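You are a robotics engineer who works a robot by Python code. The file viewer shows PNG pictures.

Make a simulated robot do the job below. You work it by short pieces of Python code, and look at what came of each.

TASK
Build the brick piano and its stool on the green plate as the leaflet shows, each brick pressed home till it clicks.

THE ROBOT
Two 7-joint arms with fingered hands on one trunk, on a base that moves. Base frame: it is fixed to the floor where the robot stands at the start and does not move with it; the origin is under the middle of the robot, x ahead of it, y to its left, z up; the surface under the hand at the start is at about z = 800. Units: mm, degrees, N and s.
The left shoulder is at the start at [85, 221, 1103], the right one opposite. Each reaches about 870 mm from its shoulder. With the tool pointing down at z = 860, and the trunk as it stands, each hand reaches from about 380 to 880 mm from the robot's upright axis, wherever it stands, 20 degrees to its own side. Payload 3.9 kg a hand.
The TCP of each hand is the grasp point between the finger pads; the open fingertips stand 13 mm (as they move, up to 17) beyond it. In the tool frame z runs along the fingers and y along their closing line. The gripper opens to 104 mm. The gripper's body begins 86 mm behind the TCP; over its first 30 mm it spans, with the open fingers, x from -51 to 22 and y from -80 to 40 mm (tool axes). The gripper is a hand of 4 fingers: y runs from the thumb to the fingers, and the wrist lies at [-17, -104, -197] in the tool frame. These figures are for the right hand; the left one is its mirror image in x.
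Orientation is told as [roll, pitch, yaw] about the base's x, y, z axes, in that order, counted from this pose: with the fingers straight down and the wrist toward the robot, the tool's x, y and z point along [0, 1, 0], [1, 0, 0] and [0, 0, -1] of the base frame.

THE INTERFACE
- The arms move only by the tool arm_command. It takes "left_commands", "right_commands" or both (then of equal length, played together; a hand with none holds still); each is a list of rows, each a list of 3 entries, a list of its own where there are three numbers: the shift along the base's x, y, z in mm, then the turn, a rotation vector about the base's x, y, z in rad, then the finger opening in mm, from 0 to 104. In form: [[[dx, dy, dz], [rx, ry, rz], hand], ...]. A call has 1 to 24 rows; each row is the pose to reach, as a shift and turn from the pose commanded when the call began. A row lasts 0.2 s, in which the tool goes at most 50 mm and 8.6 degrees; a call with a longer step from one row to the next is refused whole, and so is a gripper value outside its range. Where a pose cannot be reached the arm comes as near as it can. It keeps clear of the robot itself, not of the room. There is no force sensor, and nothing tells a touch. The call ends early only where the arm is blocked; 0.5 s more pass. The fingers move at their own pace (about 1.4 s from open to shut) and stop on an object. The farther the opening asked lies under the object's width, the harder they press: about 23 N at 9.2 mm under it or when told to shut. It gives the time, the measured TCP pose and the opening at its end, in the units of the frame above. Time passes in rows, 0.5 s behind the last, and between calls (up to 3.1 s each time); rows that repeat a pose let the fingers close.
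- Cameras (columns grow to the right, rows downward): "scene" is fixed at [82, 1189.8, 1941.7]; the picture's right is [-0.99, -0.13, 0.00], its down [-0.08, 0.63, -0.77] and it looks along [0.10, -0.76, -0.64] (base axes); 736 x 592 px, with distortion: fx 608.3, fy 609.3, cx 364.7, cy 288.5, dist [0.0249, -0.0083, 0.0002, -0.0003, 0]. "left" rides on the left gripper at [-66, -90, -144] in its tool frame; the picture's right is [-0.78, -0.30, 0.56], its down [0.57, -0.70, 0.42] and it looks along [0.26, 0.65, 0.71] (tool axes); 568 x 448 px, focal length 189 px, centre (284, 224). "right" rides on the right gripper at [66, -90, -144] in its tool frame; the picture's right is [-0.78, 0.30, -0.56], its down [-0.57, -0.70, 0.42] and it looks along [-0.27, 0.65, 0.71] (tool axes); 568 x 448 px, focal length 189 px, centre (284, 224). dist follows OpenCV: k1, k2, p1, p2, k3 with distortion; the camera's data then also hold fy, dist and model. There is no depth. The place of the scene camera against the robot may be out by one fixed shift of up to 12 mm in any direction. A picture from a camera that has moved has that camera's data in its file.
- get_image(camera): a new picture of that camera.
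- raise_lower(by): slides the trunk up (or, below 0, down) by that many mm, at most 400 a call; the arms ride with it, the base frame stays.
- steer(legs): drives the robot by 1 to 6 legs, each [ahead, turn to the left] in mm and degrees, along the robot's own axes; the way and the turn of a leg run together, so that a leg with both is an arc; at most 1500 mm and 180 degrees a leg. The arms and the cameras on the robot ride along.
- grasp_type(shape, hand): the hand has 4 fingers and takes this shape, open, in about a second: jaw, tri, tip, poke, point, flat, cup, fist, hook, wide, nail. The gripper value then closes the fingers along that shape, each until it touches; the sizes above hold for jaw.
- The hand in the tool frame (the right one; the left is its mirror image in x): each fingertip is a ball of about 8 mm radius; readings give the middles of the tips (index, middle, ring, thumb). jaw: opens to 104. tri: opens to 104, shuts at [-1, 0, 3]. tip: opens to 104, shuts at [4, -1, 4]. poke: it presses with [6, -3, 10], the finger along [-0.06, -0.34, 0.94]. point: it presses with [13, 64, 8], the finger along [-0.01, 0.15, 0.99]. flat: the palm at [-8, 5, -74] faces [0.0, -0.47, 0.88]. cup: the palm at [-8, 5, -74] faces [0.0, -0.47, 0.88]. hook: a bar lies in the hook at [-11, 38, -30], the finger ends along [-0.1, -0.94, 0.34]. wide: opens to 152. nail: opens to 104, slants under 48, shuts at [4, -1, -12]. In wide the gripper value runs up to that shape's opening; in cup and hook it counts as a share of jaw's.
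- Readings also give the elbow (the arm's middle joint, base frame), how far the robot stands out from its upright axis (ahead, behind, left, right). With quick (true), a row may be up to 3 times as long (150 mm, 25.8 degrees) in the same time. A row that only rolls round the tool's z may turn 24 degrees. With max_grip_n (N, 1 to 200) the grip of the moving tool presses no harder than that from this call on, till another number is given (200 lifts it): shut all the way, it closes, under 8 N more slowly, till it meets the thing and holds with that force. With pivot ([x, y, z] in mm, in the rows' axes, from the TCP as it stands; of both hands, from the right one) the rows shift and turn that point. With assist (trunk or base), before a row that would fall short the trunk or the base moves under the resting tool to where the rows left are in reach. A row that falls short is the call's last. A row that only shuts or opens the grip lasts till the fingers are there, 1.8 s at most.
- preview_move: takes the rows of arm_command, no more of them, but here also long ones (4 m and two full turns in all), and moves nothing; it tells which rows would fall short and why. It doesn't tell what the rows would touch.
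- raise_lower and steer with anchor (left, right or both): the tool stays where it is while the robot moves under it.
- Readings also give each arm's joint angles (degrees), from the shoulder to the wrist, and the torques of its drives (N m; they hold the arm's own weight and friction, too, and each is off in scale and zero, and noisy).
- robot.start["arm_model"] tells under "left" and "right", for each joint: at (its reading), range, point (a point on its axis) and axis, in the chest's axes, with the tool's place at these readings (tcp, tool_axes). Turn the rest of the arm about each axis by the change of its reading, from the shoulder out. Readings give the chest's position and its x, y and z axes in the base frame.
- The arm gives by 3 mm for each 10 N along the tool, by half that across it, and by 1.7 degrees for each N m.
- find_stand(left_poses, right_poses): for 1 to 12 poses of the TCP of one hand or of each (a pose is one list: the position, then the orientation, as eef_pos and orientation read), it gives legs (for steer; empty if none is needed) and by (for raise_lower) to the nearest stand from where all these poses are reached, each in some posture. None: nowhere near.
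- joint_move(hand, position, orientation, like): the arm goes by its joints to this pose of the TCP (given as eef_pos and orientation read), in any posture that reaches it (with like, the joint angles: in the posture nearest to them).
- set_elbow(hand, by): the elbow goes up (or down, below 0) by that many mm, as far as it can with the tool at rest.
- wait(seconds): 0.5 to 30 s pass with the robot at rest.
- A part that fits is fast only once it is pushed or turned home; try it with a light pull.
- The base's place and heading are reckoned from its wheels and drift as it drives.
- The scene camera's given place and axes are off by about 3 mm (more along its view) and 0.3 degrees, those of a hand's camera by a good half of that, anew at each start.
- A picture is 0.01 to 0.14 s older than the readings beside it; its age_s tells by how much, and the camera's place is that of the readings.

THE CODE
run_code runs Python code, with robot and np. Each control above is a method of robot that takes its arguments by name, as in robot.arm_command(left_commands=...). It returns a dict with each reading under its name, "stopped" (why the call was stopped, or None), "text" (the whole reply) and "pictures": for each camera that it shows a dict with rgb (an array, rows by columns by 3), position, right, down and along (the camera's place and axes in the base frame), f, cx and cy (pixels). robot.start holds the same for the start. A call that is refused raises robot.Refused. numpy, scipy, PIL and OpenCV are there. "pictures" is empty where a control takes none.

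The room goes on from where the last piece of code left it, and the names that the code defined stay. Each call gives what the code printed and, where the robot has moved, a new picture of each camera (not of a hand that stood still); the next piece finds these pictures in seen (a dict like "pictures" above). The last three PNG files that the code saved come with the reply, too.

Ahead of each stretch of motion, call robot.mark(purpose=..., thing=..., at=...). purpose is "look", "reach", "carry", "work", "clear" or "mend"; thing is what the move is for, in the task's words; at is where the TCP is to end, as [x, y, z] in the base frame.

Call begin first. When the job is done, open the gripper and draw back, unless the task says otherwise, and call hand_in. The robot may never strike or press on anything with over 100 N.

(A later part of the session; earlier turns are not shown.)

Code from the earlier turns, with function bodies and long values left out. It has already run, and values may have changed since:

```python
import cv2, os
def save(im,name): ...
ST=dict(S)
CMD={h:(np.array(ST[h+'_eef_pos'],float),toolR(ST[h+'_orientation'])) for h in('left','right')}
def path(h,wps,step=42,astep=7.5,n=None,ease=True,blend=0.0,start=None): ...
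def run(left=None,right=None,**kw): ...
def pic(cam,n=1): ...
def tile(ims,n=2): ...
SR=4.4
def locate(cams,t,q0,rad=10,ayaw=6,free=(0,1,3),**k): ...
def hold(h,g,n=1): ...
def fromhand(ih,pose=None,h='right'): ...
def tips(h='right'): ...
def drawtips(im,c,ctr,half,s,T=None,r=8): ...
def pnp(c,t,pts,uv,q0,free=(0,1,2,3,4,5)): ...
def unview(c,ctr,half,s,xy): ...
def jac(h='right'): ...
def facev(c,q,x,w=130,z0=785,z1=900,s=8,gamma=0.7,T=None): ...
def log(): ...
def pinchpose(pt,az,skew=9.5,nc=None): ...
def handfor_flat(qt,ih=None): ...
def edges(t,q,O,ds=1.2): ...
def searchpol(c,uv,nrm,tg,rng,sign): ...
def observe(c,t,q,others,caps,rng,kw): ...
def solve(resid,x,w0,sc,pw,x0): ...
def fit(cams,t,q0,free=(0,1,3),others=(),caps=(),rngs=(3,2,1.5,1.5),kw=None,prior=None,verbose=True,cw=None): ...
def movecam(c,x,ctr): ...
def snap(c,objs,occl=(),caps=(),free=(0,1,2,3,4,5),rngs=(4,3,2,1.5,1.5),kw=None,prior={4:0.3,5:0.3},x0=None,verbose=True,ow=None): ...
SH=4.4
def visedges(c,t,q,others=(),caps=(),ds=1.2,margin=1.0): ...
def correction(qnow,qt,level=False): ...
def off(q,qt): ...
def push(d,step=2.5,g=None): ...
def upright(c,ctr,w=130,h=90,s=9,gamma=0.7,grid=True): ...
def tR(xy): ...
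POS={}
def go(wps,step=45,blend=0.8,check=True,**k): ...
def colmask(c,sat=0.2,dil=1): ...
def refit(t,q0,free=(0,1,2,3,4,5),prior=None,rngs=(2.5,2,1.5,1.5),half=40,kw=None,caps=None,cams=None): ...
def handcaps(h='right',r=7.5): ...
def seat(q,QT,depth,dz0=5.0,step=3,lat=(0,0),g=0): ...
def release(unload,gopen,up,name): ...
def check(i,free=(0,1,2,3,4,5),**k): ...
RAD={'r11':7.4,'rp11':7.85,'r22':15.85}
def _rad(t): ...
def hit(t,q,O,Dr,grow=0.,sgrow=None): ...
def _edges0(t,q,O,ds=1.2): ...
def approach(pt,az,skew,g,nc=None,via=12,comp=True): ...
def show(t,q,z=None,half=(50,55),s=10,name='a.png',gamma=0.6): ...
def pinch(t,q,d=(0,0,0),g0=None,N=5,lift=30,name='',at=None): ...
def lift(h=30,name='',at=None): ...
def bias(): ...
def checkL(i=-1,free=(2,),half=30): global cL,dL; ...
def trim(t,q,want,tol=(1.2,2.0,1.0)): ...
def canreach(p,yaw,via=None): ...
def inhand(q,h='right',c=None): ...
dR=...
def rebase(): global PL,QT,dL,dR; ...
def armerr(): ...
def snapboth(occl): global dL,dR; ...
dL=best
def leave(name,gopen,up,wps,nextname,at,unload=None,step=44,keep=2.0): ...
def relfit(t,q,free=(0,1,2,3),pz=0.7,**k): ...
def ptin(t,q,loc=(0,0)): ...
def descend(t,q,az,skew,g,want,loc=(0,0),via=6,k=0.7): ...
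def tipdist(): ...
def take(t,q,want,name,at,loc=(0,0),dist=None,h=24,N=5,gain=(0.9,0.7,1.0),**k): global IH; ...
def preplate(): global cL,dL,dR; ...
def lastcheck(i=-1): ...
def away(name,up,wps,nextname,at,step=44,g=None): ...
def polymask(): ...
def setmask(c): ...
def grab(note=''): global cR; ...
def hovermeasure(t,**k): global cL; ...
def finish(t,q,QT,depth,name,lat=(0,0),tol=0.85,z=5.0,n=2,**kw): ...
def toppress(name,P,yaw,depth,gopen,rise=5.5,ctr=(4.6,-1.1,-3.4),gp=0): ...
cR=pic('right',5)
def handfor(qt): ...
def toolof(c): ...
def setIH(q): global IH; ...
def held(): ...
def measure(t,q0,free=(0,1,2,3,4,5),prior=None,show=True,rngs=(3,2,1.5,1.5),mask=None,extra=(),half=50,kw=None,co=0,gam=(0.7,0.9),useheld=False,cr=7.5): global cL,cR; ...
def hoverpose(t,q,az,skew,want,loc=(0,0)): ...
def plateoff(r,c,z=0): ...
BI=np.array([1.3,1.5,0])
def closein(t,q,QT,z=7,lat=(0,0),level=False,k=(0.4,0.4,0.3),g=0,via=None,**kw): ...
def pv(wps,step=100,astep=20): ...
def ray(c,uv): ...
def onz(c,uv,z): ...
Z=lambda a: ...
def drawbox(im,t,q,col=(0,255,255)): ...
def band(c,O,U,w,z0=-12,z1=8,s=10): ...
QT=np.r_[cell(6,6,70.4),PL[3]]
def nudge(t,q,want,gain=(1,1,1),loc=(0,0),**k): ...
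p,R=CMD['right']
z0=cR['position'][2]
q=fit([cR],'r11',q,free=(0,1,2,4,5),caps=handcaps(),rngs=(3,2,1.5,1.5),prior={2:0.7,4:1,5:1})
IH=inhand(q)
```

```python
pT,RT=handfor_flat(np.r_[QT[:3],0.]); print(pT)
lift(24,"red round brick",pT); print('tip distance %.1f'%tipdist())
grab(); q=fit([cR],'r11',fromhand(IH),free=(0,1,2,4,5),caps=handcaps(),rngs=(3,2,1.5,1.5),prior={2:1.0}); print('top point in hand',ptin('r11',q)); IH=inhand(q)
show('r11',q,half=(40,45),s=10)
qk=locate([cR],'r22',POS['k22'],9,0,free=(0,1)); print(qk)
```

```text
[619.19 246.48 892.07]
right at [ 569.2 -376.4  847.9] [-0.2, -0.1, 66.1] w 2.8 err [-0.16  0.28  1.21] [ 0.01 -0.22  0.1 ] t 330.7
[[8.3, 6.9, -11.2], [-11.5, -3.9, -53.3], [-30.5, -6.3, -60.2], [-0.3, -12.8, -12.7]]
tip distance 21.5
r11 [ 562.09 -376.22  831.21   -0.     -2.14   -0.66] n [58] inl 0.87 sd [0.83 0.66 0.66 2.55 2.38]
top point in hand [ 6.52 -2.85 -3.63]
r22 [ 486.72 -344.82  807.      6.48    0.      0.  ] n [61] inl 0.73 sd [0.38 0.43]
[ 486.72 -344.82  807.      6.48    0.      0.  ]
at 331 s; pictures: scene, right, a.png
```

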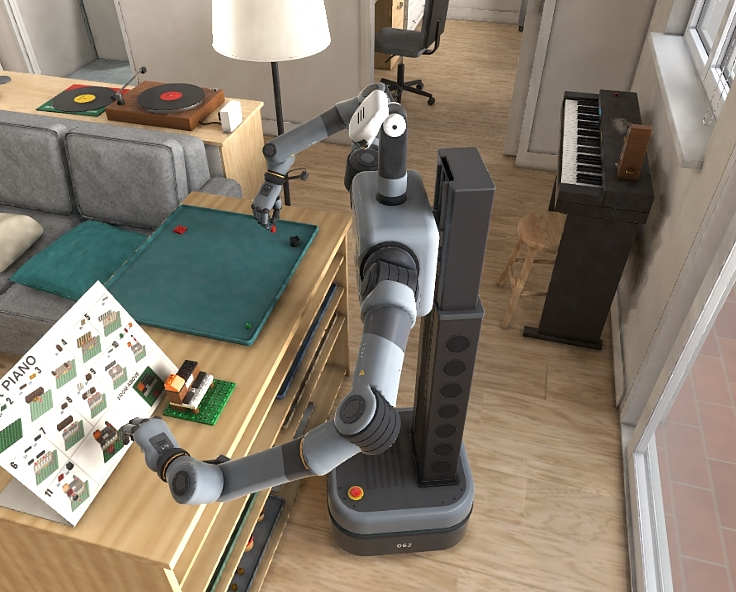

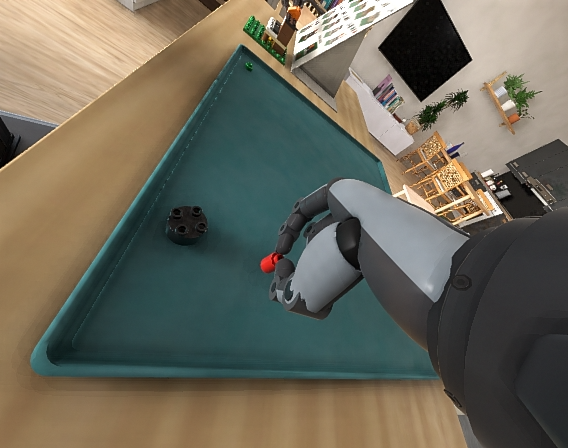

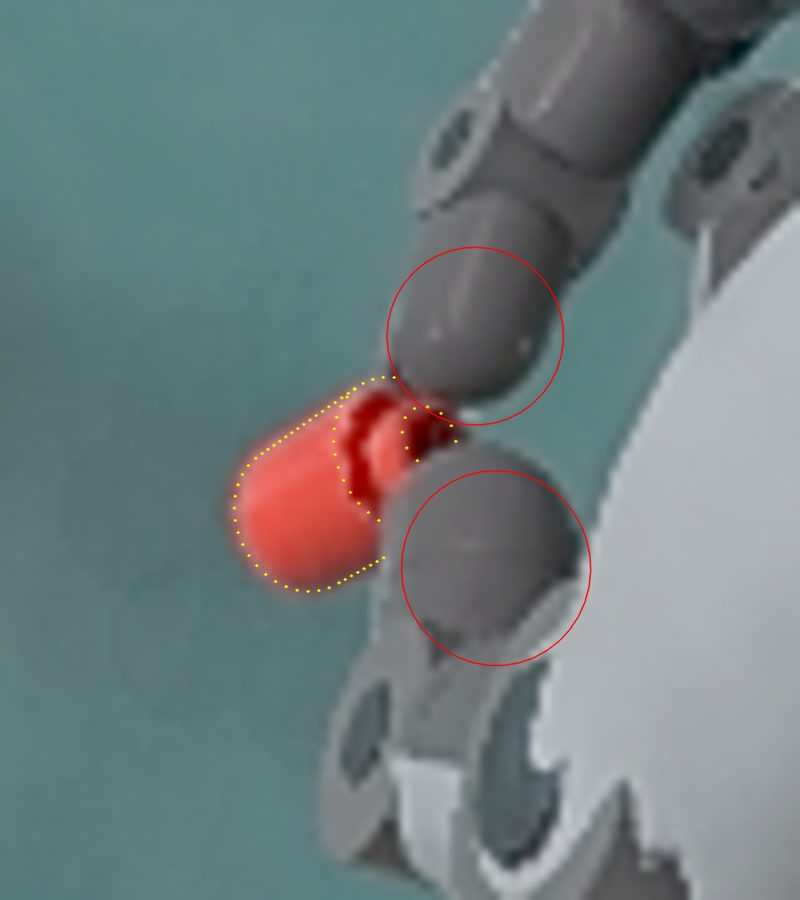

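```python
q[3]=QT[3]-3; IH=inhand(q)
p,R=handfor_flat(QT); p=p+BI+plateoff(0,0,13); print(p,R[:,1])
r=go([(np.array([575,-330,872.]),None,0),(np.array([608,140,915.]),R,0),(p+[-1,-22,8],R,0),(p,R,0)],step=40); assert r is not None
RK=dict(half=30,gam=(0.8,1.0))
q=hovermeasure('r11',free=(0,1,2,4,5),**RK)
```

```text
[621.12 249.14 903.95] [0.36 0.93 0.  ]
right at [621.1 252.6 904.1] [-0.1, 0.0, 68.9] w 2.9 err [-0.02  3.46  0.15] [-0.04 -0.09 -0.2 ] t 334.9
[[8.3, 7.2, -11.8], [-11.2, -2.5, -53.5], [-30.0, -6.4, -61.3], [-0.3, -12.8, -12.7]] [96.2, 36.2, -98.2, 101.9, 70.6, -34.1, 42.3]
snap [-1.97  0.22 -0.19 -0.33  0.04 -0.02] n 815 inl 0.86 sd [0.11 0.19 0.37 0.12 0.11 0.12]
snap [-1.4  -1.06 -0.46 -0.11 -0.02 -0.09] n 1869 inl 0.81 sd [0.13 0.18 0.07 0.08 0.07 0.08]
snap [-1.97  0.22 -0.2  -0.33  0.05 -0.02] n 808 inl 0.86 sd [0.11 0.19 0.37 0.12 0.11 0.12]
snap [-1.41 -1.02 -0.46 -0.1  -0.01 -0.07] n 1869 inl 0.79 sd [0.13 0.18 0.08 0.08 0.07 0.08]
r11 [611.64 252.2  887.8   -8.18  -1.74   0.12] n [62, 56] inl 0.85 sd [0.37 0.38 0.41 1.51 1.61]
OFF rows -1.96 cols(left+) 5.41 z 12.40 yaw -0.86 tilt -1.7 0.1
armerr [-0.24  3.46  0.45]
at 335 s; pictures: scene, right, a.png
```

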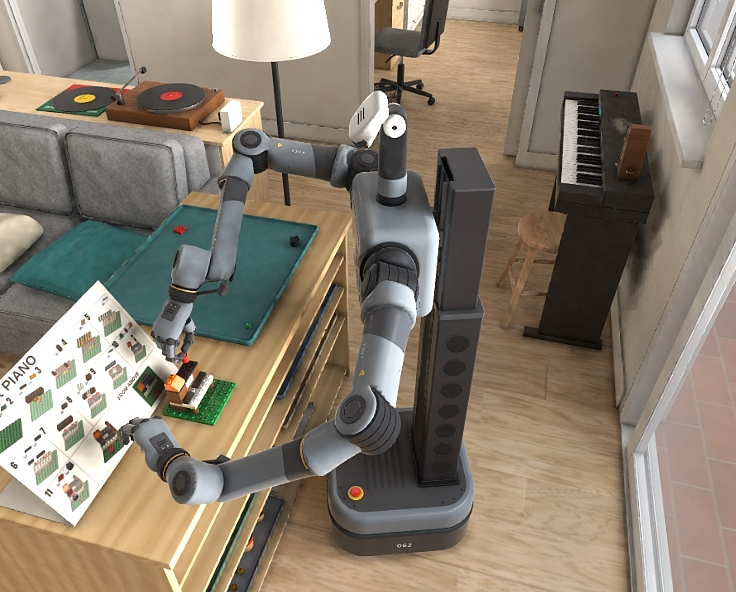

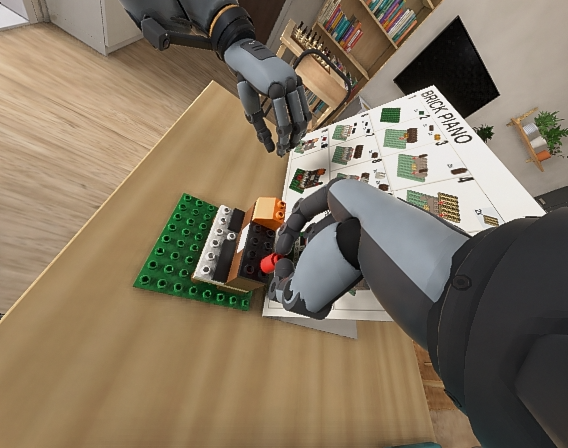

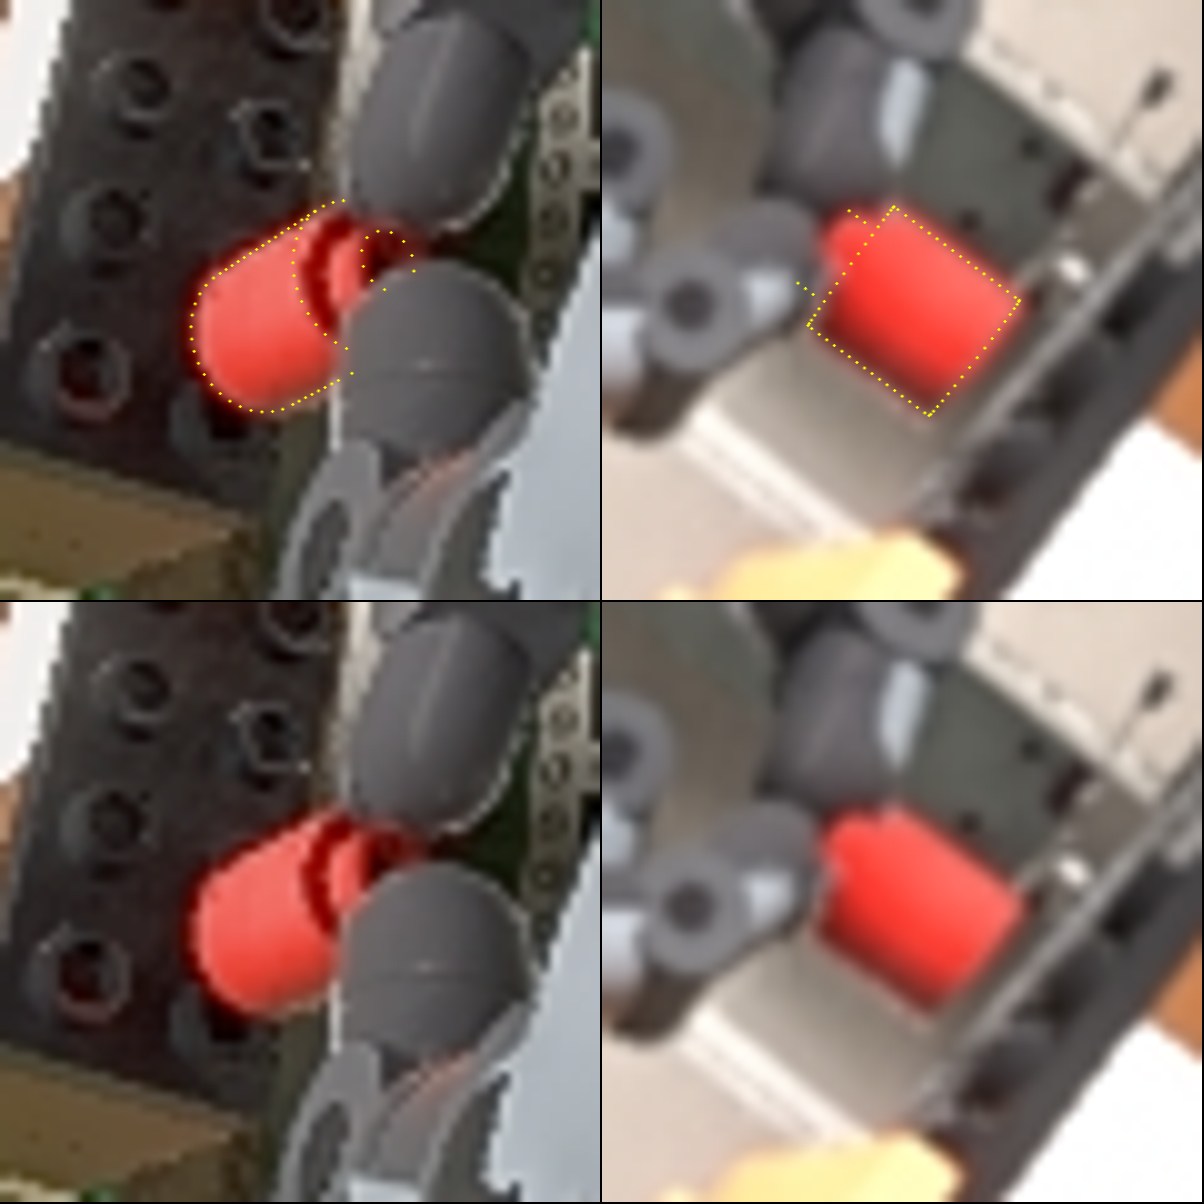

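```python
q[3]=QT[3]; setIH(q)
q,d=closein('r11',q,QT,z=6.5,k=(0.5,0.65,0.3),free=(0,1,2,4,5),**RK)
```

```text
right at [621.  246.9 898. ] [-0.1, -0.1, 68.8] w 2.1 err [-1.25  1.12 -0.19] [ 0.06 -0.13 -0.3 ] t 336.2
snap [-2.69  0.08  0.03 -0.14  0.03 -0.01] n 800 inl 0.89 sd [0.11 0.19 0.36 0.12 0.11 0.12]
snap [-1.45 -0.97 -0.31 -0.07  0.01 -0.1 ] n 1873 inl 0.78 sd [0.13 0.18 0.08 0.08 0.07 0.08]
r11 [611.57 245.71 880.73  -7.32  -5.96   1.41] n [60, 59] inl 0.78 sd [0.37 0.41 0.39 1.67 1.7 ]
OFF rows -1.20 cols(left+) -1.04 z 5.33 yaw 0.00 tilt -6.0 1.4
armerr [-1.18  1.46 -0.2 ]
at 336 s; pictures: scene, right, a.png
```

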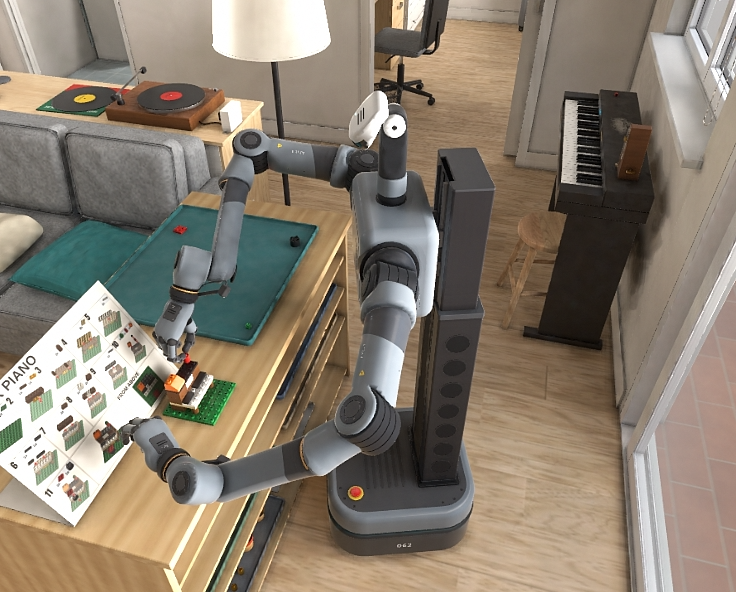

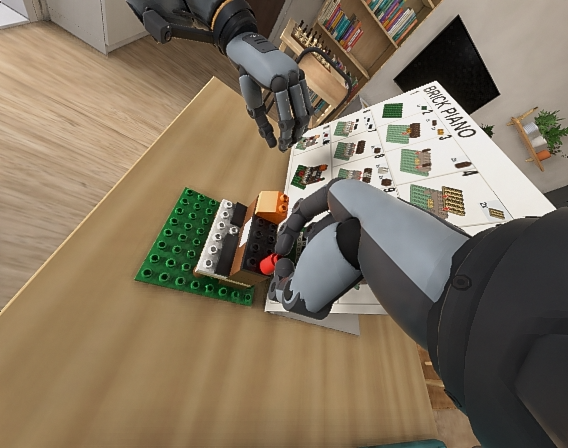

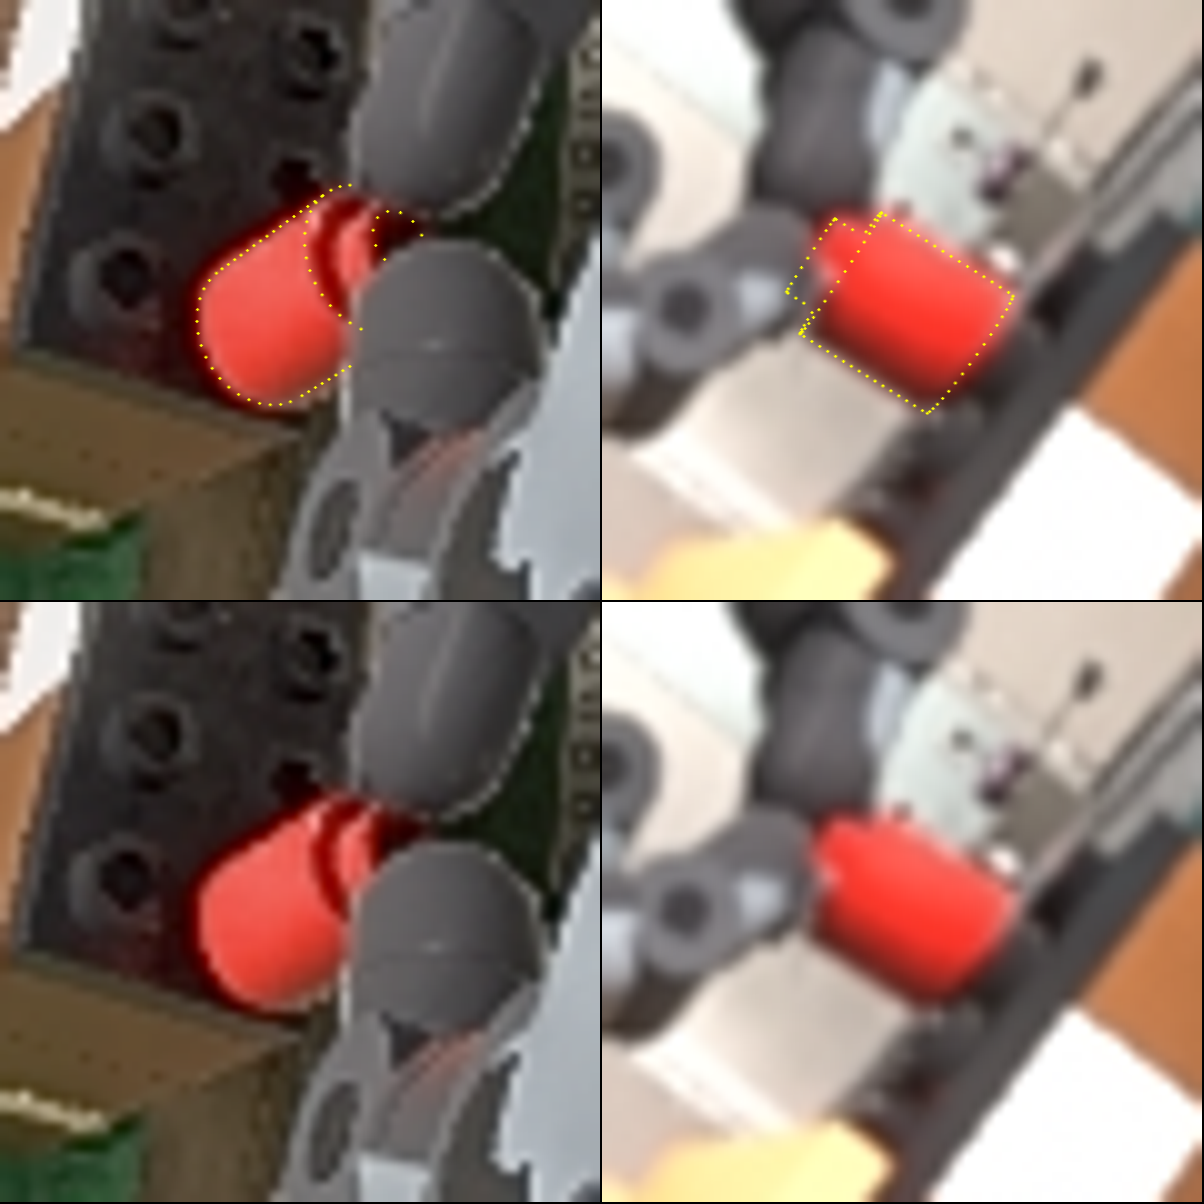

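```python
print(ST['right_fingertips'], held(), ptin('r11',q))
cL=pic('left',5); dL2=dict(dL); dL2['rgb']=cL['rgb']
a=np.ascontiguousarray(upright(dL2,QT[:3]+[0,0,14],w=56,h=50,s=14,gamma=0.7))
def circ(im,ctr,r,col,n=40,M=np.eye(3)):
    for t in np.linspace(0,2*np.pi,n,endpoint=False):
        u=upright.fw(np.array(ctr)+M@[r*np.cos(t),r*np.sin(t),0]); cv2.circle(im,tuple(np.round(u).astype(int)),1,col,-1)
circ(a,QT[:3]+[0,0,SH],SR,(0,255,255)); circ(a,QT[:3],SR,(0,255,255)); circ(a,QT[:3]+[0,0,19.2],7.5,(0,255,0))
b=np.ascontiguousarray(upright(dR,QT[:3]+[0,0,14],w=56,h=50,s=14,gamma=0.7))
circ(b,QT[:3]+[0,0,SH],SR,(0,255,255)); circ(b,QT[:3]+[0,0,SH],7.5,(0,255,0))
save(np.hstack([a,b]),'a.png'); print(RAD,SH,SR)
```

```text
[[7.7, 6.8, -11.4], [-11.0, -2.9, -52.4], [-29.5, -5.2, -61.0], [0.7, -12.0, -13.0]] [611.56 247.16 881.29  -7.22  -1.66   0.1 ] [ 8.27 -3.15 -1.87]
{'r11': 7.3, 'rp11': 7.85, 'r22': 15.85} 4.4 4.4
at 336 s; pictures: a.png
```

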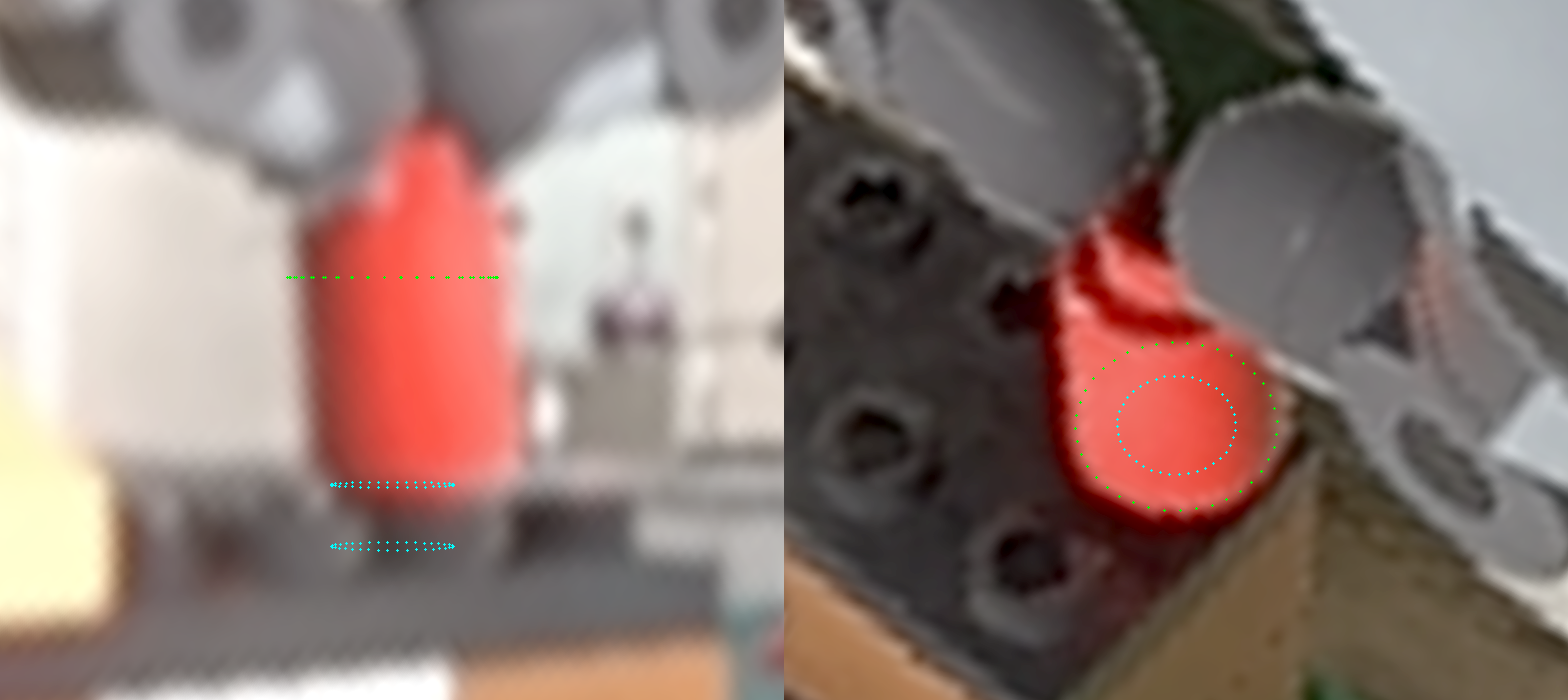

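```python
setIH(q)
q,d=closein('r11',q,QT,z=6.3,k=(0,0,0),free=(0,1,2,4,5),**RK); print(ST['right_fingertips'],ptin('r11',q))
def twoview(QT,h,r=7.5,w=56):
    global cL
    cL=pic('left',5); dL2=dict(dL); dL2['rgb']=cL['rgb']
    a=np.ascontiguousarray(upright(dL2,QT[:3]+[0,0,h/2+4],w=w,h=50,s=14,gamma=0.7))
    circ(a,QT[:3]+[0,0,SH],SR,(0,255,255)); circ(a,QT[:3],r,(0,255,255)); circ(a,QT[:3]+[0,0,h],r,(0,255,0))
    b=np.ascontiguousarray(upright(dR,QT[:3]+[0,0,h/2+4],w=w,h=50,s=14,gamma=0.7))
    circ(b,QT[:3]+[0,0,SH],SR,(0,255,255)); circ(b,QT[:3]+[0,0,SH],r,(0,255,0))
    save(np.hstack([a,b]),'b.png')
twoview(QT,19.2)
```

```text
right at [622.3 246.9 899.1] [-0.1, -0.1, 68.8] w 2.1 err [-1.27  0.24 -0.06] [ 0.06 -0.13 -0.3 ] t 336.6
snap [-2.08  1.55 -0.1  -0.22  0.05 -0.02] n 802 inl 0.88 sd [0.1  0.19 0.35 0.12 0.11 0.12]
snap [-1.44 -0.99 -0.4  -0.1   0.01 -0.1 ] n 1858 inl 0.78 sd [0.13 0.18 0.08 0.08 0.07 0.08]
r11 [612.61 245.93 881.33  -7.32  -6.     1.9 ] n [61, 61] inl 0.76 sd [0.38 0.39 0.45 1.71 1.71]
OFF rows -0.20 cols(left+) -0.69 z 5.93 yaw 0.00 tilt -6.0 1.9
armerr [-1.2   0.03 -0.17]
[[7.7, 6.8, -11.4], [-11.0, -2.9, -52.4], [-29.5, -5.2, -61.0], [0.7, -12.0, -13.0]] [ 8.84 -1.96 -1.56]
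at 337 s; pictures: scene, a.png, b.png
```

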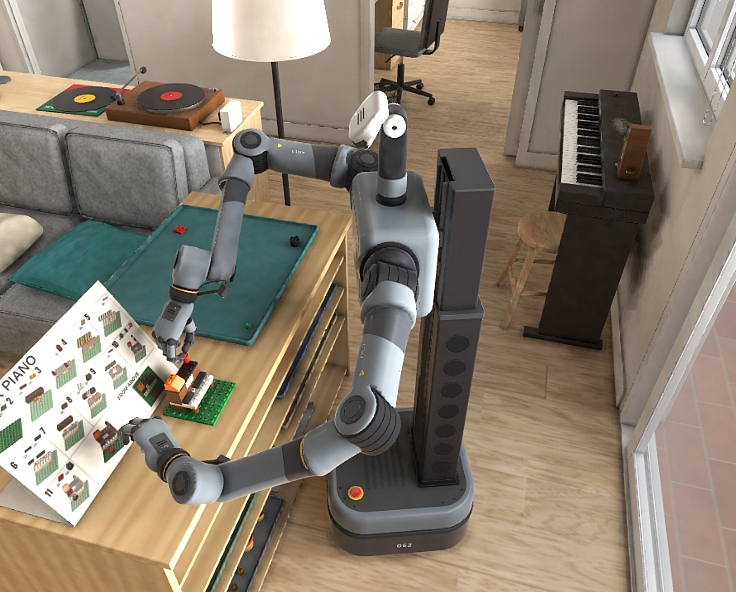

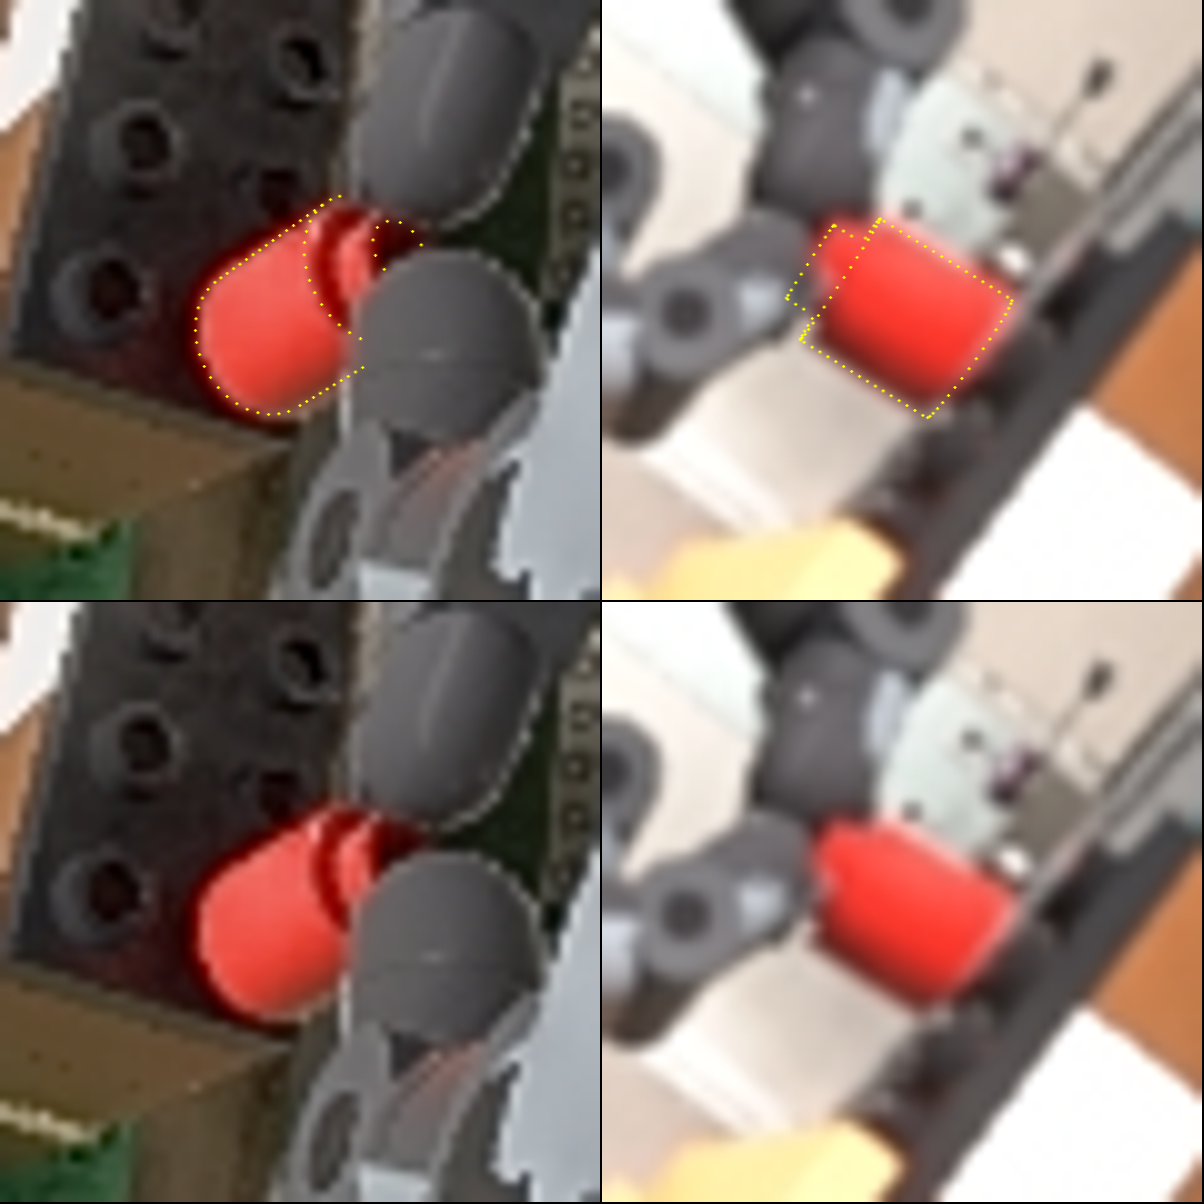

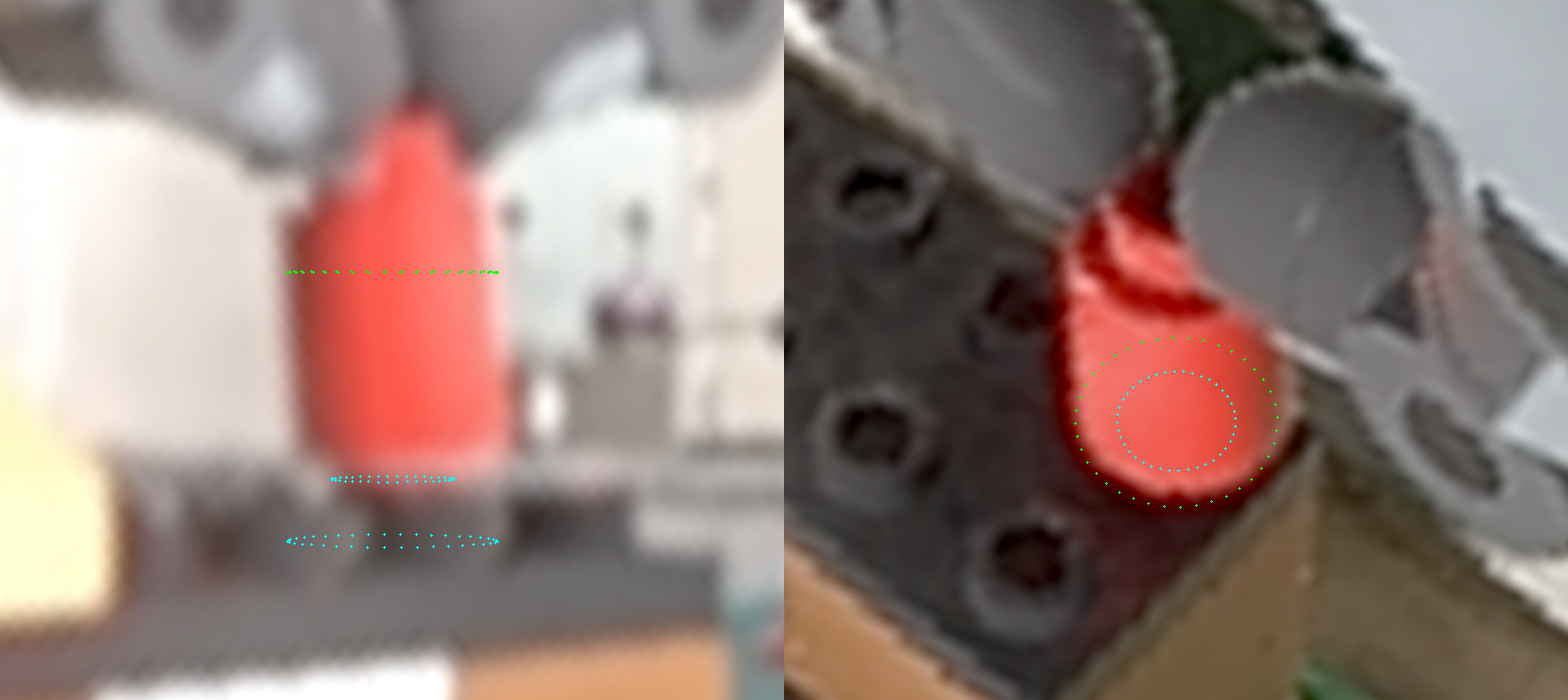

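```python
robot.mark(purpose="work",thing="red round brick",at=[622,247,892])
seat(q,QT,-0.3,dz0=4.8,step=2.3,lat=(0,-0.1))
q=measure('r11',np.r_[QT[:2],QT[2]+2,QT[3],-3,0],free=(0,1,2,4,5),**RK); off(q,QT); twoview(QT,19.2)
```

```text
right at [623.1 248.3 895. ] [-0.2, -0.2, 68.8] w 2.3 err [-0.74  1.08  1.48] [ 0.11 -0.26 -0.3 ] t 337.7
[[7.7, 6.8, -11.4], [-11.0, -2.9, -52.4], [-29.5, -5.2, -61.0], [0.7, -12.0, -13.0]] [14.98, 3.79, 8.7, -1.42, -0.83, 0.27, 0.0]
snap [-1.56  1.72  0.41 -0.24  0.05  0.01] n 800 inl 0.89 sd [0.1  0.18 0.34 0.11 0.11 0.12]
snap [-1.51 -1.02 -0.36 -0.14 -0.02 -0.06] n 1846 inl 0.79 sd [0.13 0.19 0.08 0.08 0.07 0.08]
r11 [612.45 246.43 878.16  -7.32  -7.14   2.24] n [61, 43] inl 0.81 sd [0.41 0.44 0.48 1.93 1.79]
OFF rows -0.42 cols(left+) -0.22 z 2.76 yaw 0.00 tilt -7.1 2.2
at 338 s; pictures: scene, right, a.png, b.png
```

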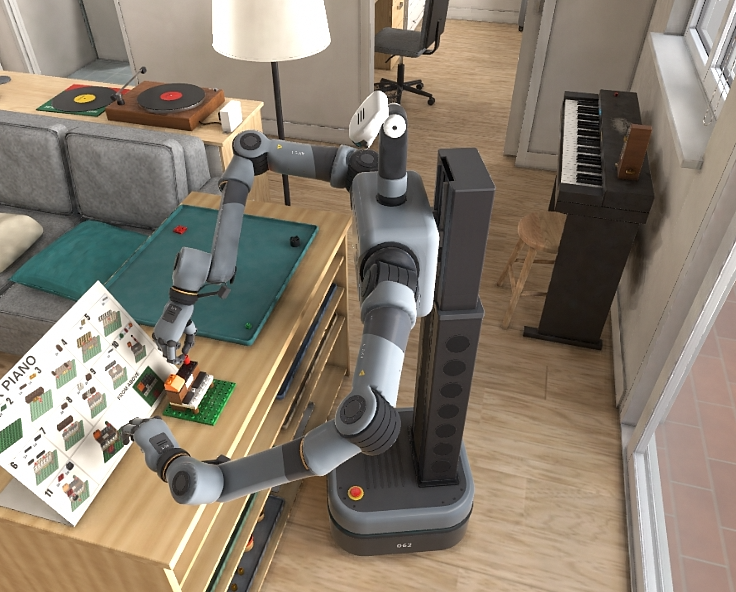

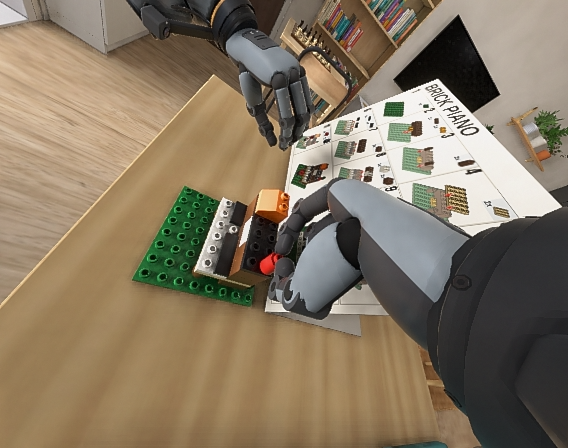

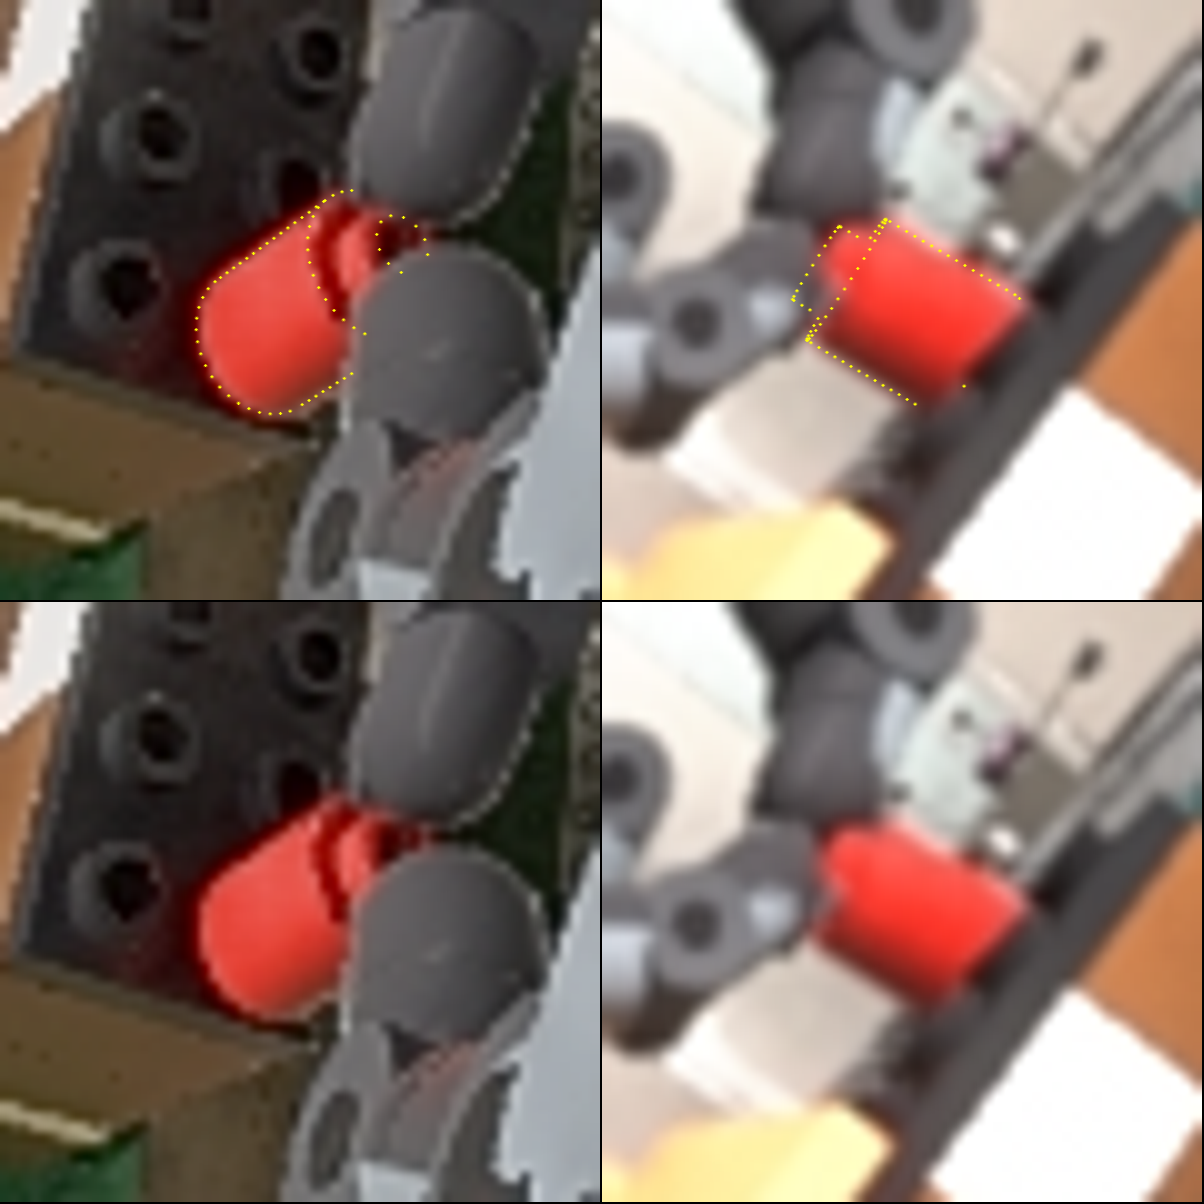

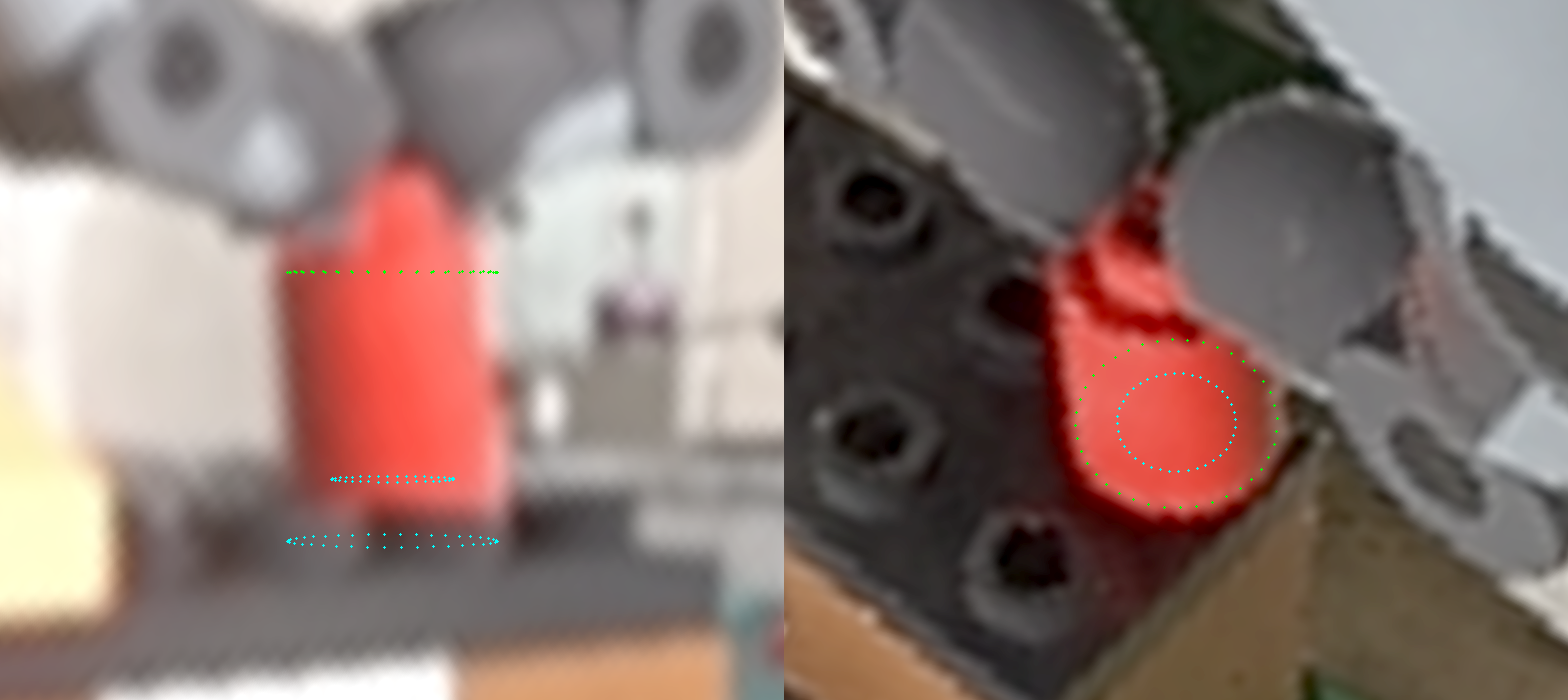

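```python
p,R=CMD['right']; s=plateoff(-0.2,-1.8)
r=run(right=path('right',[(p+s+[0,0,-2],R,0),(p+s+[0,0,-11],R,0)],step=3,ease=False)); print(r['right_fingertips'])
q=measure('r11',np.r_[QT,0,0],free=(0,1,2,4,5),**RK); off(q,QT); twoview(QT,19.2)
```

```text
right at [621.8 246.6 892.2] [-0.1, -0.5, 68.9] w 4.6 err [-1.61  1.14  9.68] [ 0.43 -0.27 -0.2 ] t 338.8
[[8.3, 6.9, -12.0], [-11.0, -1.5, -55.3], [-30.8, -4.4, -62.1], [0.1, -12.3, -14.8]]
snap [-2.32  0.2  -0.39 -0.16  0.01 -0.02] n 773 inl 0.89 sd [0.1  0.19 0.34 0.12 0.11 0.12]
snap [-2.46 -0.35 -1.94 -0.2   0.01 -0.1 ] n 1843 inl 0.79 sd [0.13 0.18 0.08 0.08 0.07 0.08]
r11 [613.01 246.68 875.51  -7.32  -1.36  -1.55] n [63, 38] inl 0.70 sd [0.46 0.43 0.58 1.65 1.71]
OFF rows 0.11 cols(left+) 0.11 z 0.11 yaw 0.00 tilt -1.4 -1.5
at 339 s; pictures: scene, right, a.png, b.png
```

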